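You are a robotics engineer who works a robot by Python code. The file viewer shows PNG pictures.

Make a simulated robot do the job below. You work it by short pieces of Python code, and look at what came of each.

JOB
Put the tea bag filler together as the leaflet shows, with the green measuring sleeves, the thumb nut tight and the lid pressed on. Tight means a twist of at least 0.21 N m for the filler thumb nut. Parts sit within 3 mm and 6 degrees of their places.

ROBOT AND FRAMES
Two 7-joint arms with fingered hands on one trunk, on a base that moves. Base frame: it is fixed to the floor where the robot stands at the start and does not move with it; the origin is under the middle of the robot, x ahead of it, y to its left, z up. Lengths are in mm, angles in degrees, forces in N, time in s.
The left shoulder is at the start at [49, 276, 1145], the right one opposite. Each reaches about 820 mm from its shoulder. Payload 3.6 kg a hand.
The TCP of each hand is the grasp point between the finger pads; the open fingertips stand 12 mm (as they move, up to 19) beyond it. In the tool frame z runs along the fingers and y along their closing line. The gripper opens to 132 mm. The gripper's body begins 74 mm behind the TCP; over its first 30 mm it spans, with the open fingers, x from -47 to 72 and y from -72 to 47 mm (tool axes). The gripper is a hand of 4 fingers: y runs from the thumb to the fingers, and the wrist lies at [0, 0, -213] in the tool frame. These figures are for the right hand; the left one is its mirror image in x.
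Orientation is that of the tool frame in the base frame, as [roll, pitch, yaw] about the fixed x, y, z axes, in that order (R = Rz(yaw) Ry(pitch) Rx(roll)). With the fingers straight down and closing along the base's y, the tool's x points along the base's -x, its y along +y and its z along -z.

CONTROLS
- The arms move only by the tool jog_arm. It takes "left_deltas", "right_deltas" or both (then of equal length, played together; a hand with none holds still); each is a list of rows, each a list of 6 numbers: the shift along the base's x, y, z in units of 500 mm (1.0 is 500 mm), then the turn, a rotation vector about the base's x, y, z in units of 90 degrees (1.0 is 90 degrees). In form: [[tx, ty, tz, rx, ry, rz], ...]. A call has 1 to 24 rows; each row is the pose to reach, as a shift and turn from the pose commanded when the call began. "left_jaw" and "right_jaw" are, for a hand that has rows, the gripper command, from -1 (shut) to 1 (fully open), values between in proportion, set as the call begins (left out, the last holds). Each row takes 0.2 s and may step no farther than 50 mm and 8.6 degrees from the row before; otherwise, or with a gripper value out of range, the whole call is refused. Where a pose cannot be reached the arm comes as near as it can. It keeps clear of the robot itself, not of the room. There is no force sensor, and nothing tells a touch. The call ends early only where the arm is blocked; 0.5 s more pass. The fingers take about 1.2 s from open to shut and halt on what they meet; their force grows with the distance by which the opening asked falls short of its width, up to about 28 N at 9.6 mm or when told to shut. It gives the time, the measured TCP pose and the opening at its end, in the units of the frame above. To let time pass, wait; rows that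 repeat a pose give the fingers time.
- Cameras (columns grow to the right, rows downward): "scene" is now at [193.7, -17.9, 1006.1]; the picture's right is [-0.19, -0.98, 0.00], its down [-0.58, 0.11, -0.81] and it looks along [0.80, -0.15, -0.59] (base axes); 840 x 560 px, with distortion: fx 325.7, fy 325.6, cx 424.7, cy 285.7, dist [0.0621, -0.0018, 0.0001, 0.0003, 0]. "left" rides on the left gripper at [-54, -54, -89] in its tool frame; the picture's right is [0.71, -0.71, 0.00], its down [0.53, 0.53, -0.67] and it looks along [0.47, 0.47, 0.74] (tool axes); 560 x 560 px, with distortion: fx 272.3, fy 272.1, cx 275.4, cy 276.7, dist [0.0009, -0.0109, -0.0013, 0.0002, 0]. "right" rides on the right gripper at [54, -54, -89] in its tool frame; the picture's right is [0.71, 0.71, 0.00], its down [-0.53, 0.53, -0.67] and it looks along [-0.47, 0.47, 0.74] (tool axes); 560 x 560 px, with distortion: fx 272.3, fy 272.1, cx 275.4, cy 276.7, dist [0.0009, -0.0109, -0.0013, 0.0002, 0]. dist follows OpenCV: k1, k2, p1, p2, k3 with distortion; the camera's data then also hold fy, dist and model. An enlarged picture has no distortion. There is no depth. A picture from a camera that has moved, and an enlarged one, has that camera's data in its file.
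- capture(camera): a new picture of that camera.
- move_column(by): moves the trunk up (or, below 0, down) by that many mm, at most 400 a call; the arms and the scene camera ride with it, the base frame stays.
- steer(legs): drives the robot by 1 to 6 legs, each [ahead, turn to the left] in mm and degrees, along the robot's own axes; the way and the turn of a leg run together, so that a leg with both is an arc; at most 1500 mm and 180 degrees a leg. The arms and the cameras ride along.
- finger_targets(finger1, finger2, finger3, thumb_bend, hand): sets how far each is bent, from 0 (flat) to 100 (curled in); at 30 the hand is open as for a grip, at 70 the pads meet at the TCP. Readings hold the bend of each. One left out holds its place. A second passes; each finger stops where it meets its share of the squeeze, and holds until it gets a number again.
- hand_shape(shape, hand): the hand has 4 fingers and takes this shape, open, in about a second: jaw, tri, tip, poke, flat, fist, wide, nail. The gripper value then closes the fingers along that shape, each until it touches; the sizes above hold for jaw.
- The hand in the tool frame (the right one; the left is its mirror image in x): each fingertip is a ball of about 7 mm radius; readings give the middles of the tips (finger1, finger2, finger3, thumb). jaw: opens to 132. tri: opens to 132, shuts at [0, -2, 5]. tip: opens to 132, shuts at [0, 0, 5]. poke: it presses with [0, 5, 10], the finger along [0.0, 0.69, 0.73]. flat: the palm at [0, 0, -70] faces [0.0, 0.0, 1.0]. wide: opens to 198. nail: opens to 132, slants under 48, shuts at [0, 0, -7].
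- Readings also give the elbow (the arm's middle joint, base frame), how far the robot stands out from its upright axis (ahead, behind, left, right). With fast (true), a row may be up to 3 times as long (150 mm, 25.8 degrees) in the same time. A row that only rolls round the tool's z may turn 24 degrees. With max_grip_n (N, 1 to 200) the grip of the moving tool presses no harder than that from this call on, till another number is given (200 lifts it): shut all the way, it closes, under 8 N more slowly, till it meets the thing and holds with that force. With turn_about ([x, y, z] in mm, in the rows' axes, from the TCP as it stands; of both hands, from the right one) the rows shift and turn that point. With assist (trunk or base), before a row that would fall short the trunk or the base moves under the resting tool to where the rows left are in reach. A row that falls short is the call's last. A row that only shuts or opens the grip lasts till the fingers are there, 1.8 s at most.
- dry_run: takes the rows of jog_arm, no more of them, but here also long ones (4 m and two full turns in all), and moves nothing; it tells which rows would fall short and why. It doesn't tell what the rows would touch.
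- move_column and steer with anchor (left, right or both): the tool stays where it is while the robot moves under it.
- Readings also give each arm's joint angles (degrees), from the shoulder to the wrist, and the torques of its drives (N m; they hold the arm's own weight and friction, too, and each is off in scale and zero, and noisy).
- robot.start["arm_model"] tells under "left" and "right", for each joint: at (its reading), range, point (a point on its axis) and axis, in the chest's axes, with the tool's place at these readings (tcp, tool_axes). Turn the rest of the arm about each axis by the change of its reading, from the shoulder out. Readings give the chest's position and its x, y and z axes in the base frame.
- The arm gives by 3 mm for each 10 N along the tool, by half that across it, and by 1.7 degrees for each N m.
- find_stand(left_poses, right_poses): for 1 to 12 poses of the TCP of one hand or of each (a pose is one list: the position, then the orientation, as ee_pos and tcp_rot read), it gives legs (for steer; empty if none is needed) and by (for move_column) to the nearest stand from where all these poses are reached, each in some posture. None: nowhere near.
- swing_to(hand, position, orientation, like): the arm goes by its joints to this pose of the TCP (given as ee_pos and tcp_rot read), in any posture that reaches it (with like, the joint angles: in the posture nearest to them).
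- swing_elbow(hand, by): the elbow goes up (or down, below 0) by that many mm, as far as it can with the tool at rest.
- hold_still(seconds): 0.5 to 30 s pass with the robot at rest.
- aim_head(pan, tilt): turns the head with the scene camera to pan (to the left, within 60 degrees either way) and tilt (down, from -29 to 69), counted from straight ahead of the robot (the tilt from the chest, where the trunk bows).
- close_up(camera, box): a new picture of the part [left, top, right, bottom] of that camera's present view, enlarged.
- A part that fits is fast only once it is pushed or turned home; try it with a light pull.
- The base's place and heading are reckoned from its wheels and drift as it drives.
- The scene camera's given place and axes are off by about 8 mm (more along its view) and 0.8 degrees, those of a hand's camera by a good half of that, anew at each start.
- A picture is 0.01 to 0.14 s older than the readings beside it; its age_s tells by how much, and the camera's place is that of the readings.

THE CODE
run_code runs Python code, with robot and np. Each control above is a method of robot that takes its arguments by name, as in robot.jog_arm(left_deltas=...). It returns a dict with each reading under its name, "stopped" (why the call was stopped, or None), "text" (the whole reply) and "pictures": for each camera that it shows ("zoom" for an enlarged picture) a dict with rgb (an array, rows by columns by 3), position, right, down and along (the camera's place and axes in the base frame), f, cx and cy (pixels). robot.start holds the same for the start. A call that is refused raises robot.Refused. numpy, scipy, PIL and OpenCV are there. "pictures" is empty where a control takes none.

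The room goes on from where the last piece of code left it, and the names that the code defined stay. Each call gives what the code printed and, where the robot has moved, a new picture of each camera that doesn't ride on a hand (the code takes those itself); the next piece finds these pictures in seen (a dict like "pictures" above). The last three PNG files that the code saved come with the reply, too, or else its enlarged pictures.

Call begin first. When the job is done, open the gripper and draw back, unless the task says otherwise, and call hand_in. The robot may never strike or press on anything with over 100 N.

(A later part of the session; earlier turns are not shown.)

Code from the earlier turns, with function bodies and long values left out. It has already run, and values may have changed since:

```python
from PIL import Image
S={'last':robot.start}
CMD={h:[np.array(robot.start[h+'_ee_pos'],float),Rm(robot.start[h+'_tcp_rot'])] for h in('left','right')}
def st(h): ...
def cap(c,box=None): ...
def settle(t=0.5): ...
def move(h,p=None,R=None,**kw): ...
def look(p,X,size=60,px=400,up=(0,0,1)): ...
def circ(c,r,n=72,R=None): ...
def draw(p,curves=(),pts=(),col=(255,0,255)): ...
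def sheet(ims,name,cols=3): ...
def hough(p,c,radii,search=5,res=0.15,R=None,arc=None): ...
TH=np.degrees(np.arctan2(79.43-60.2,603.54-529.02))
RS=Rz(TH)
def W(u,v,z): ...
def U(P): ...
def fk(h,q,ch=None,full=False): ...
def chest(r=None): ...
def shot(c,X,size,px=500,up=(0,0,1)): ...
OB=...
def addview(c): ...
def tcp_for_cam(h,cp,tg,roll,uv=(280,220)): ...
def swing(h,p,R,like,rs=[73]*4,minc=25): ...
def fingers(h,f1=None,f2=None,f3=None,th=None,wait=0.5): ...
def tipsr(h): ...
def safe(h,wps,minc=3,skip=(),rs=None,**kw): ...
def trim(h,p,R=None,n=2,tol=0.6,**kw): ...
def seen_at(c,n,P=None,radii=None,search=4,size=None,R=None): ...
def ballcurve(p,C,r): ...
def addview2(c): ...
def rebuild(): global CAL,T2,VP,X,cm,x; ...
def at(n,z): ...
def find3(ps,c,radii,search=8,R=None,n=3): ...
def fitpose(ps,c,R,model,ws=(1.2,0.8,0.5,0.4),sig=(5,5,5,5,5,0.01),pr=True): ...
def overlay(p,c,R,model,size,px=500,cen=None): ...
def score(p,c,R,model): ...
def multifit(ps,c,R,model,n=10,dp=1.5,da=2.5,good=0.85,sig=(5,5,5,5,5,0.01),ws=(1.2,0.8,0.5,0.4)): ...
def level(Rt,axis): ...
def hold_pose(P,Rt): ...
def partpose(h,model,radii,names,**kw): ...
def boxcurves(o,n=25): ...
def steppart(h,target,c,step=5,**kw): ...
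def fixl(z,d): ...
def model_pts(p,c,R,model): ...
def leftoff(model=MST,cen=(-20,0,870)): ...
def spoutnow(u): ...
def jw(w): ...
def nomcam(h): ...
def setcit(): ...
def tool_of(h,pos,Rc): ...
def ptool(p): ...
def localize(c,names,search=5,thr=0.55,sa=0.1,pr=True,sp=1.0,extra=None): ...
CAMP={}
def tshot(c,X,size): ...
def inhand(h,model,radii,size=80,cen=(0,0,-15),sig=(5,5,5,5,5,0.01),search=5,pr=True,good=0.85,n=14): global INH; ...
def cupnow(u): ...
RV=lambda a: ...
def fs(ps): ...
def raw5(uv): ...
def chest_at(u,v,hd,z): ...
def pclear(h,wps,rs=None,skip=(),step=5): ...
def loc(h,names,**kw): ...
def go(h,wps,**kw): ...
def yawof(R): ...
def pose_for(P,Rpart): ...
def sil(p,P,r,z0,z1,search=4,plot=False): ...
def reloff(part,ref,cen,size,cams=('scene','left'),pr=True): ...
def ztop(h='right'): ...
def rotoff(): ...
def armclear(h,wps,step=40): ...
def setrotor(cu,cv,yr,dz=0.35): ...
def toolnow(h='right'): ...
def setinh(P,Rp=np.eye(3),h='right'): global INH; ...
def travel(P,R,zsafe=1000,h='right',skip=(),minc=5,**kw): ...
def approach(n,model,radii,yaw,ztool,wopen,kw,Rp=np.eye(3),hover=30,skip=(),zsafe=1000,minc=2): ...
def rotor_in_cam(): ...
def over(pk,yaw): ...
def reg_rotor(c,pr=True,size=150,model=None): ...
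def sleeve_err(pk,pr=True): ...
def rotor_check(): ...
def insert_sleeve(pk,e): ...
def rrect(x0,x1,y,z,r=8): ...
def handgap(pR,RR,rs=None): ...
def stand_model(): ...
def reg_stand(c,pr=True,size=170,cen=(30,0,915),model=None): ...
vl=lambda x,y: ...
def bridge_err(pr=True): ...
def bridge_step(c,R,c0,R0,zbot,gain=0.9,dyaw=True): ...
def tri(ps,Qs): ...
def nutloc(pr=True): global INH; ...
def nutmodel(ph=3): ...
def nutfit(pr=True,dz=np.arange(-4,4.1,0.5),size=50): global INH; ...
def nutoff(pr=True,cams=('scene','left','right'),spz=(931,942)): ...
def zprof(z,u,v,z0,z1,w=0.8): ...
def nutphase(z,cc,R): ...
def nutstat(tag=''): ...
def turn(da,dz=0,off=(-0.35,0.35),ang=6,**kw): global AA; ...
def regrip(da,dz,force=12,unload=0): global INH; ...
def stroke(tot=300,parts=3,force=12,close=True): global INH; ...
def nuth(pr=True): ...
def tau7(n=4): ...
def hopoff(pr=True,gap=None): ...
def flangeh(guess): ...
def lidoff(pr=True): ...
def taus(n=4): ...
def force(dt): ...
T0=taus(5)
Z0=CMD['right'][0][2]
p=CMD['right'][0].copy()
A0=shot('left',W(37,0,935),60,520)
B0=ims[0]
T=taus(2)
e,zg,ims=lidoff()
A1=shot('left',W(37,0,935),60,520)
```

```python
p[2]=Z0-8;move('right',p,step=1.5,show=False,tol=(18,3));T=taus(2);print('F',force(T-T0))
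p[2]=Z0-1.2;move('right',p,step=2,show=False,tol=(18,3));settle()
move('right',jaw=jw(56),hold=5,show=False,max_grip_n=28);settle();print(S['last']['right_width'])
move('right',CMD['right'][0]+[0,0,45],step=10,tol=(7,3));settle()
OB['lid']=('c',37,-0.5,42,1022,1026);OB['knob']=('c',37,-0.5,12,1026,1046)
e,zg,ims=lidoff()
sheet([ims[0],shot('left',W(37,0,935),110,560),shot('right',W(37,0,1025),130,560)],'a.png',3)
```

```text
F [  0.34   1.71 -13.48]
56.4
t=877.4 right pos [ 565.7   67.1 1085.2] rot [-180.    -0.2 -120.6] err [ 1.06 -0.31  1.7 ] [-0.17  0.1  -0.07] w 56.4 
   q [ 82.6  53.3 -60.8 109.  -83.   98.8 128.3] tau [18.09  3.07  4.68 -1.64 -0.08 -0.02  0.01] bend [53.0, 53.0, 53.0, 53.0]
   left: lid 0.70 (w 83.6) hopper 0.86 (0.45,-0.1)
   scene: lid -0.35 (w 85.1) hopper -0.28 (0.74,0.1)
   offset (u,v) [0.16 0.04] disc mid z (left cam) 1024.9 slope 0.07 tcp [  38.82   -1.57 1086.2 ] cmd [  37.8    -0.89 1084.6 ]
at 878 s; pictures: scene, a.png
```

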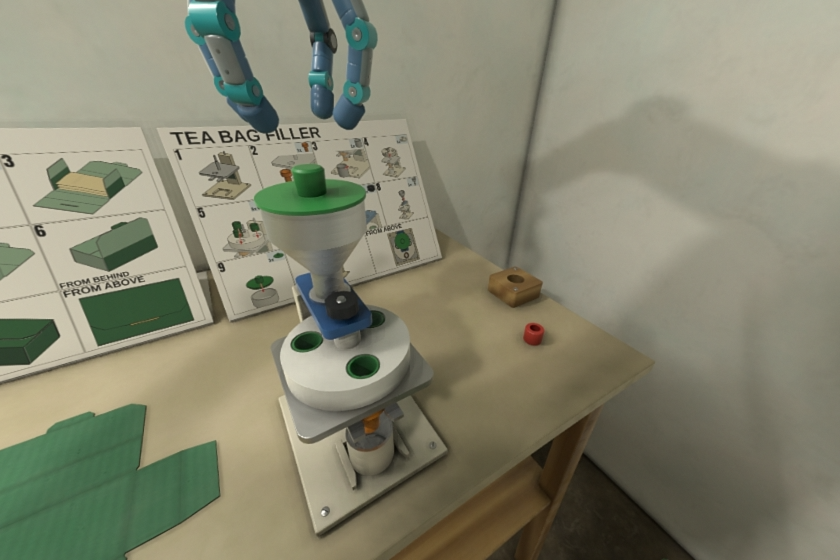

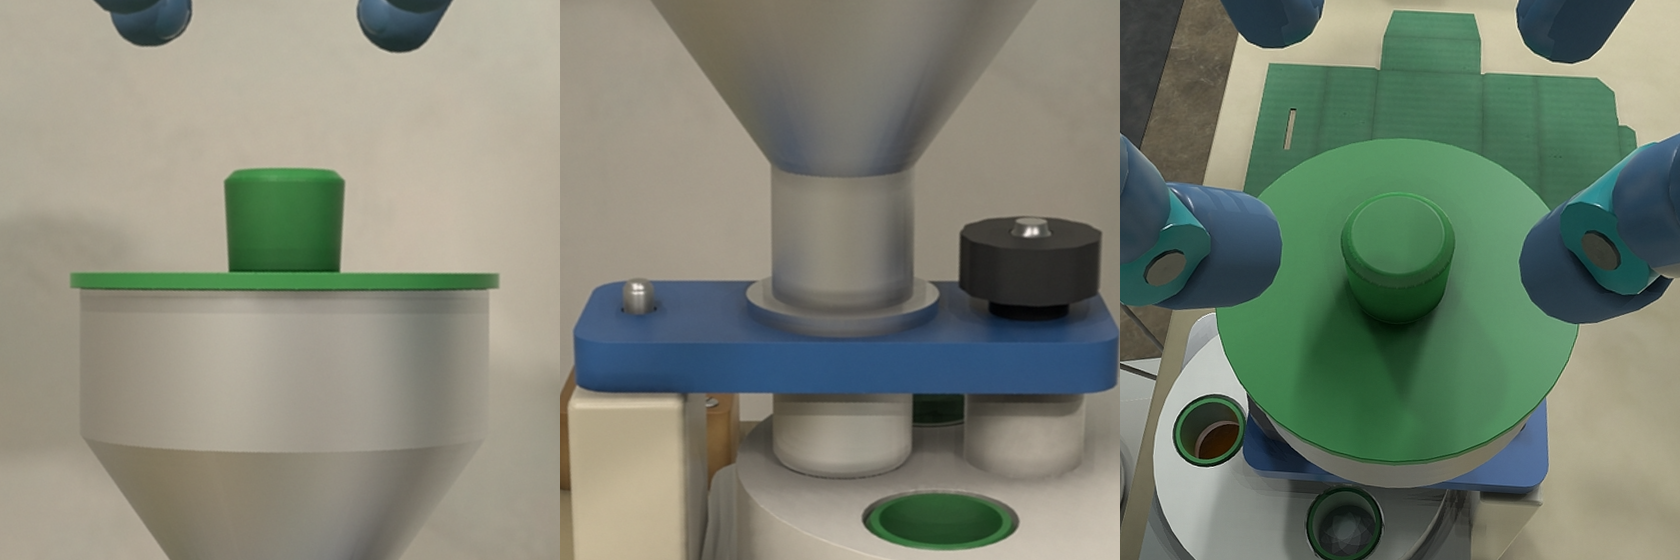

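```python
safe('right',[(CMD['right'][0]+[0,0,15],CMD['right'][1]),(W(-20,-260,1100),RV(TH+45))],minc=15,step=30,tol=(8,3))
move('right',jaw=1,hold=4,show=False,tol=(8,3))
pL,RL=tcp_for_cam('left',W(-60,350,900),W(-20,0,860),200)
safe('left',[(pL,RL)],minc=30,tol=(8,3));settle(1.0)
try: im=rotor_check()
except Exception as ex: print('rc',ex)
sheet([shot('left',W(0,0,900),330,760),shot('scene',W(0,0,900),300,760)],'a.png',2)
sheet([shot('left',W(-37,0,830),130,600),shot('scene',W(-37,0,815),110,600),cap('scene',[375,210,440,275])],'b.png',3)
```

```text
clear [(36.6, 'knob', 'f2'), (50.9, 'lid', 'f3'), (53.9, 'hopper', 'f3'), (83.0, 'hopper2', 'f2')]
t=880.4 right pos [ 575.3 -197.7 1102.5] rot [ 179.9   -0.2 -120.5] err [1.88 0.23 3.6 ] [-0.12  0.19  0.03] w 56.4 
   q [ 60.9 106.5 -49.9 126.  -70.5  88.1  92.8] tau [ 8.66  3.91  4.22 -2.72 -0.13  0.06  0.05] bend [53.0, 53.0, 53.0, 53.0]
clear [(75.1, 'table', 'f1'), (140.0, 'deck', 'f2'), (141.8, 'lid', 'f3'), (144.1, 'hopper', 'f3')]
t=883.9 left pos [418.  268.8 901.9] rot [152.2 -50.6 -24. ] err [-1.67  0.38  0.13] [-0.31  0.2   0.29] w 131.8 
   q [ 55.7  57.4 -84.2 116.7 -93.9  15.5  84.3] tau [11.46  4.5   5.45  1.95  0.19 -0.32 -0.1 ] bend [30.0, 30.0, 30.0, 30.0]
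rotor 0.79 [ -0.26  -0.11 917.58] yaw 0.11305655720737384
at 885 s; pictures: scene, a.png
```

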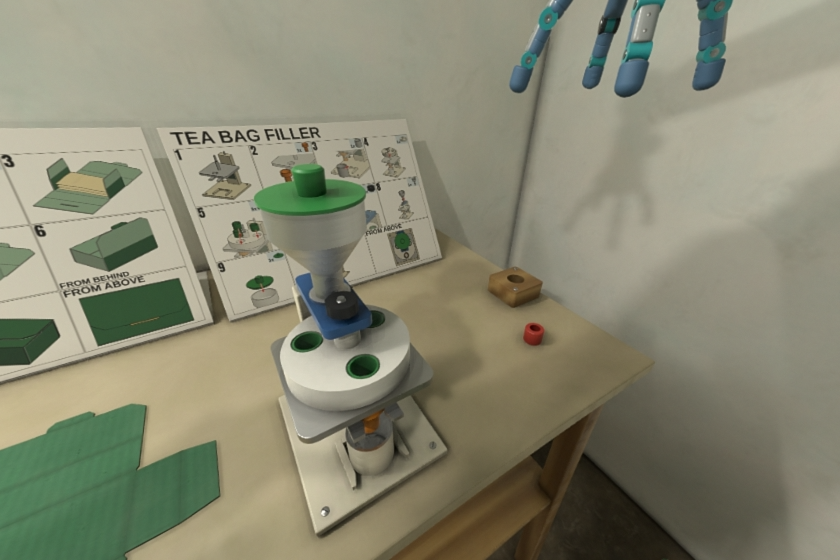

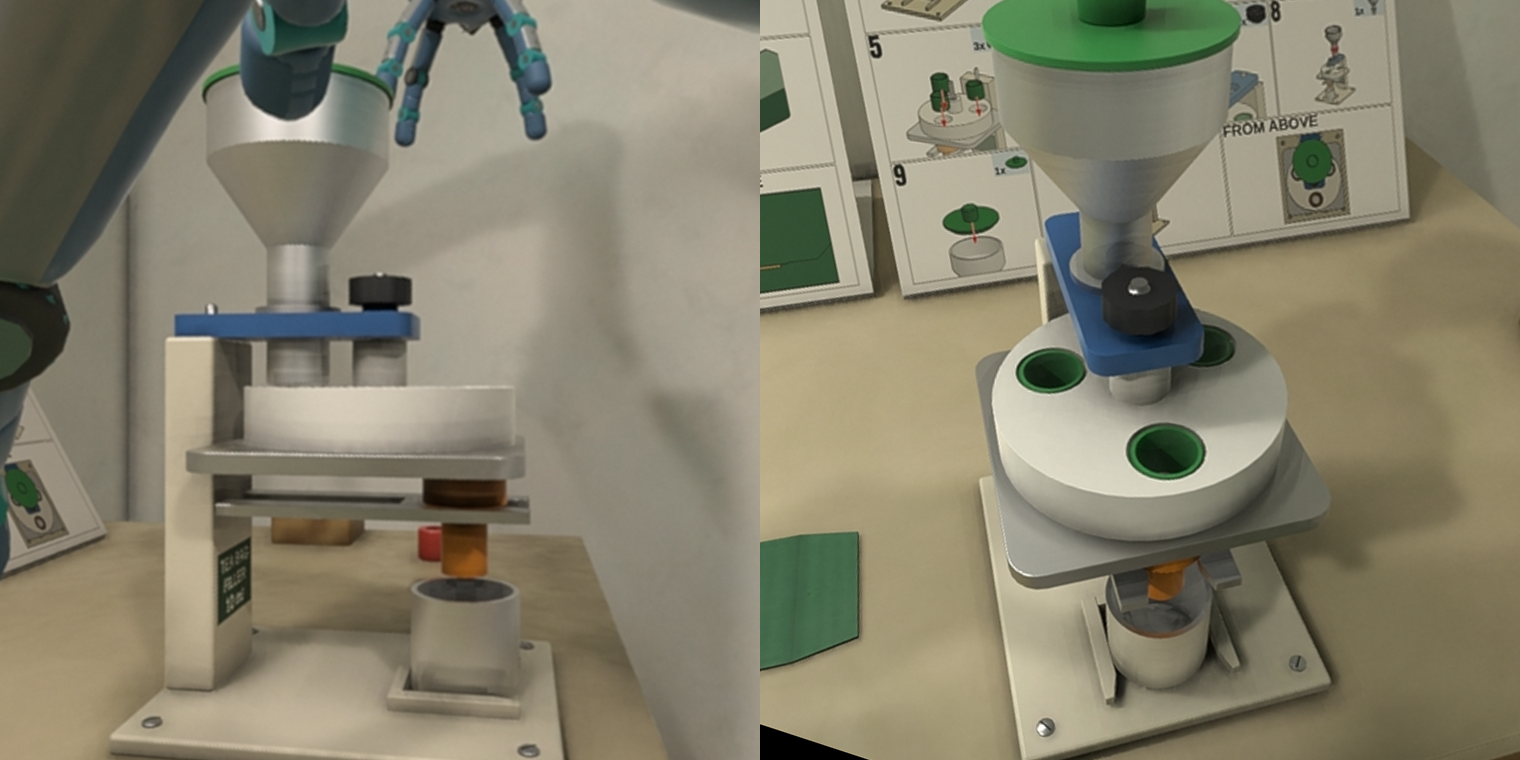

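```python
print(OB['spout'],OB['spoutstem'],OB['cup'])
ims=[]
for cam in('left','scene'):
    q=shot(cam,W(-25,0,845),170,600);z=q['src'];ims.append(q)
    if cam=='left':
        print(cam,'hub',sil(z,W(0,0,0),12,902,914)[:2],'spout',sil(z,W(-37,0,0),10,824,840)[:2],'cup',sil(z,W(-37,0,0),24,785,808)[:2])
    else:
        print(cam,'hub',sil(z,W(0,0,0),12,899,906)[:2],'spout',sil(z,W(-37,0,0),10,822,830)[:2],'cup',sil(z,W(-37,0,0),24,785,808)[:2])
sheet(ims,'a.png',2)
pl,Rl=CMD['left'];safe('left',[(pl+RS@np.array([-30,60,90]),Rl)],minc=30,tol=(8,3));settle(1.0);st('right')
```

```text
('c', -37, 0, 18, 848, 862) ('c', -37, 0, 10, 818, 848) ('c', -37, 0, 23, 769, 811)
left hub (np.float64(-0.23999999999999666), np.float64(0.7832499897447247)) spout (np.float64(-0.7599999999999971), np.float64(0.78292995642354)) cup (np.float64(3.552713678800501e-15), np.float64(0.1490380039810149))
scene hub (np.float64(0.04000000000000359), np.float64(0.7050612849293665)) spout (np.float64(-0.1799999999999966), np.float64(0.30595179246177423)) cup (np.float64(-2.4399999999999986), np.float64(0.7724354428909243))
clear [(79.0, 'table', 'f1'), (144.1, 'deck', 'f2'), (148.4, 'rotor', 'f3'), (162.7, 'hopper', 'f3')]
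t=886.2 left pos [376.6 318.9 993.2] rot [152.3 -50.6 -24.1] err [ 0.97 -0.12  1.43] [-0.25  0.17  0.27] w 131.8 
   q [ 56.2  76.  -74.2 129.9 -72.7  22.6  71.3] tau [ 9.11  5.86  4.98  1.51  0.27 -0.41 -0.12] bend [30.0, 30.0, 30.0, 30.0]
t=887.2 right pos [ 575.2 -197.7 1102.2] rot [ 179.9   -0.2 -120.6] err [1.78 0.23 3.3 ] [-0.12  0.19 -0.07] w 131.8 
   q [ 61.  106.4 -50.  126.  -70.6  88.1  93. ] tau [ 8.14  4.45  4.23 -2.16 -0.17 -0.03  0.04] bend [30.0, 30.0, 30.0, 30.0]
at 887 s; pictures: scene, a.png
```

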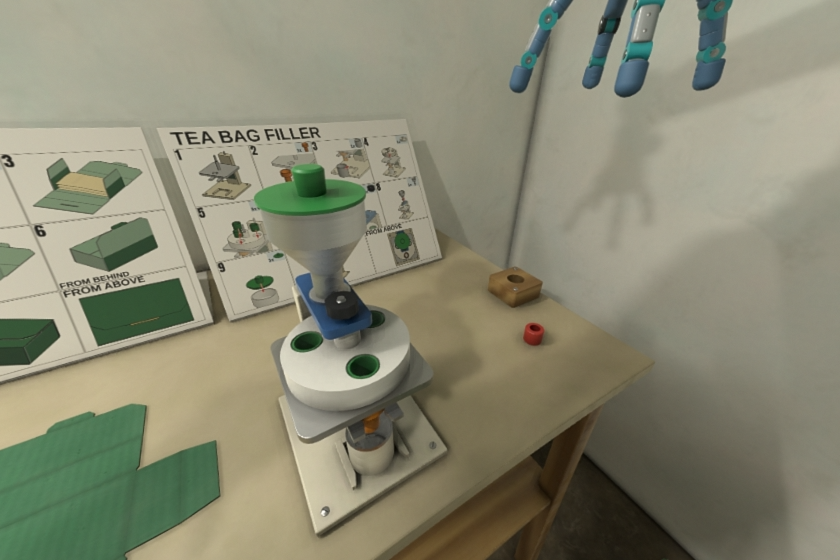

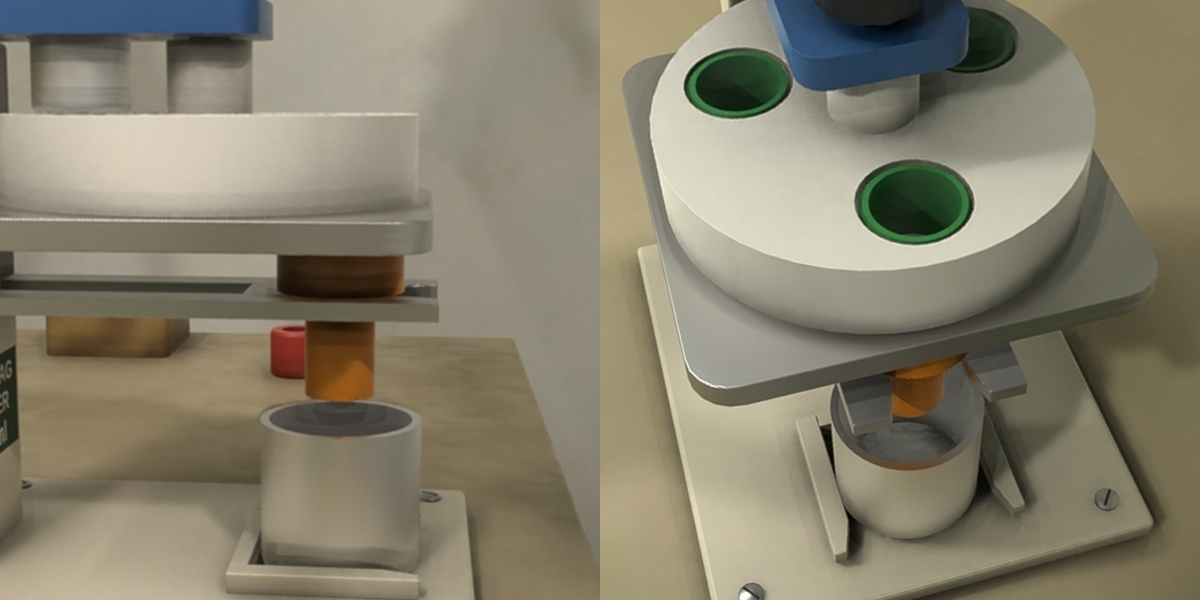

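```python
q=shot('scene',W(-25,0,845),170,600);z=q['src'];zl=ims[0]['src']
for r in(22.5,23,23.3): print(r,'scene',np.round(sil(z,W(-37,0,0),r,780,805)[:2],2),'left',np.round(sil(zl,W(-37,0,0),r,785,808)[:2],2))
z2=tshot('scene',W(-37,0,800),80) if 'scene' in CAMP else z
z2=shot('scene',W(-37,0,800),80)['src']
print([ (h,U(hough(z2,W(-37,0,h),[21,23],4)[0]).round(2).tolist(),round(hough(z2,W(-37,0,h),[21,23],4)[1],2)) for h in (810,811,812)])
Image.fromarray(draw(look(z2,W(-37,0,795),85,700),[circ(W(-37,0,811),23),circ(W(-37,0,771),23)])).save('a.png')
```

```text
22.5 scene [-1.22  0.87] left [-0.18  0.34]
23 scene [-1.2   0.98] left [-0.22  0.4 ]
23.3 scene [-1.34  0.96] left [-0.18  0.37]
[(810, [-36.69, 0.94, 810.0], 0.51), (811, [-37.28, 1.12, 811.0], 0.51), (812, [-37.87, 1.32, 812.0], 0.5)]
at 887 s; pictures: a.png
```

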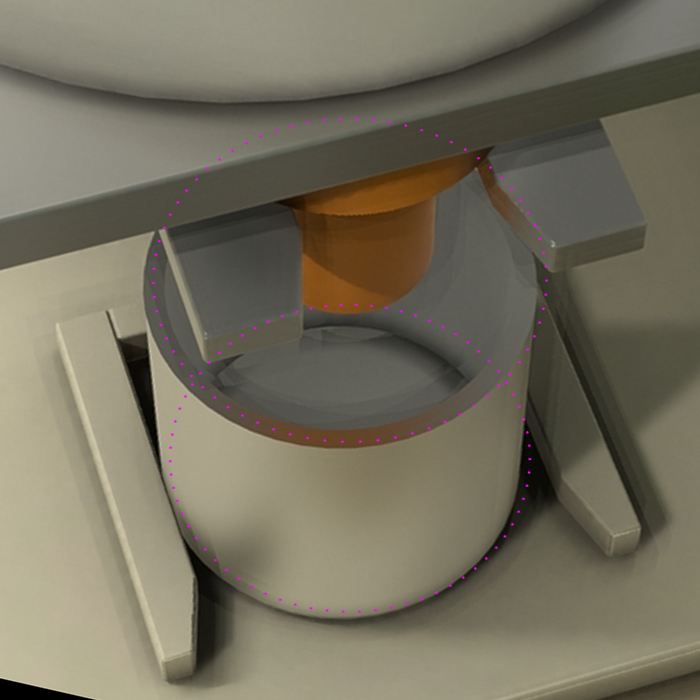

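Request:
hand_in()

```text
Handed in.
```

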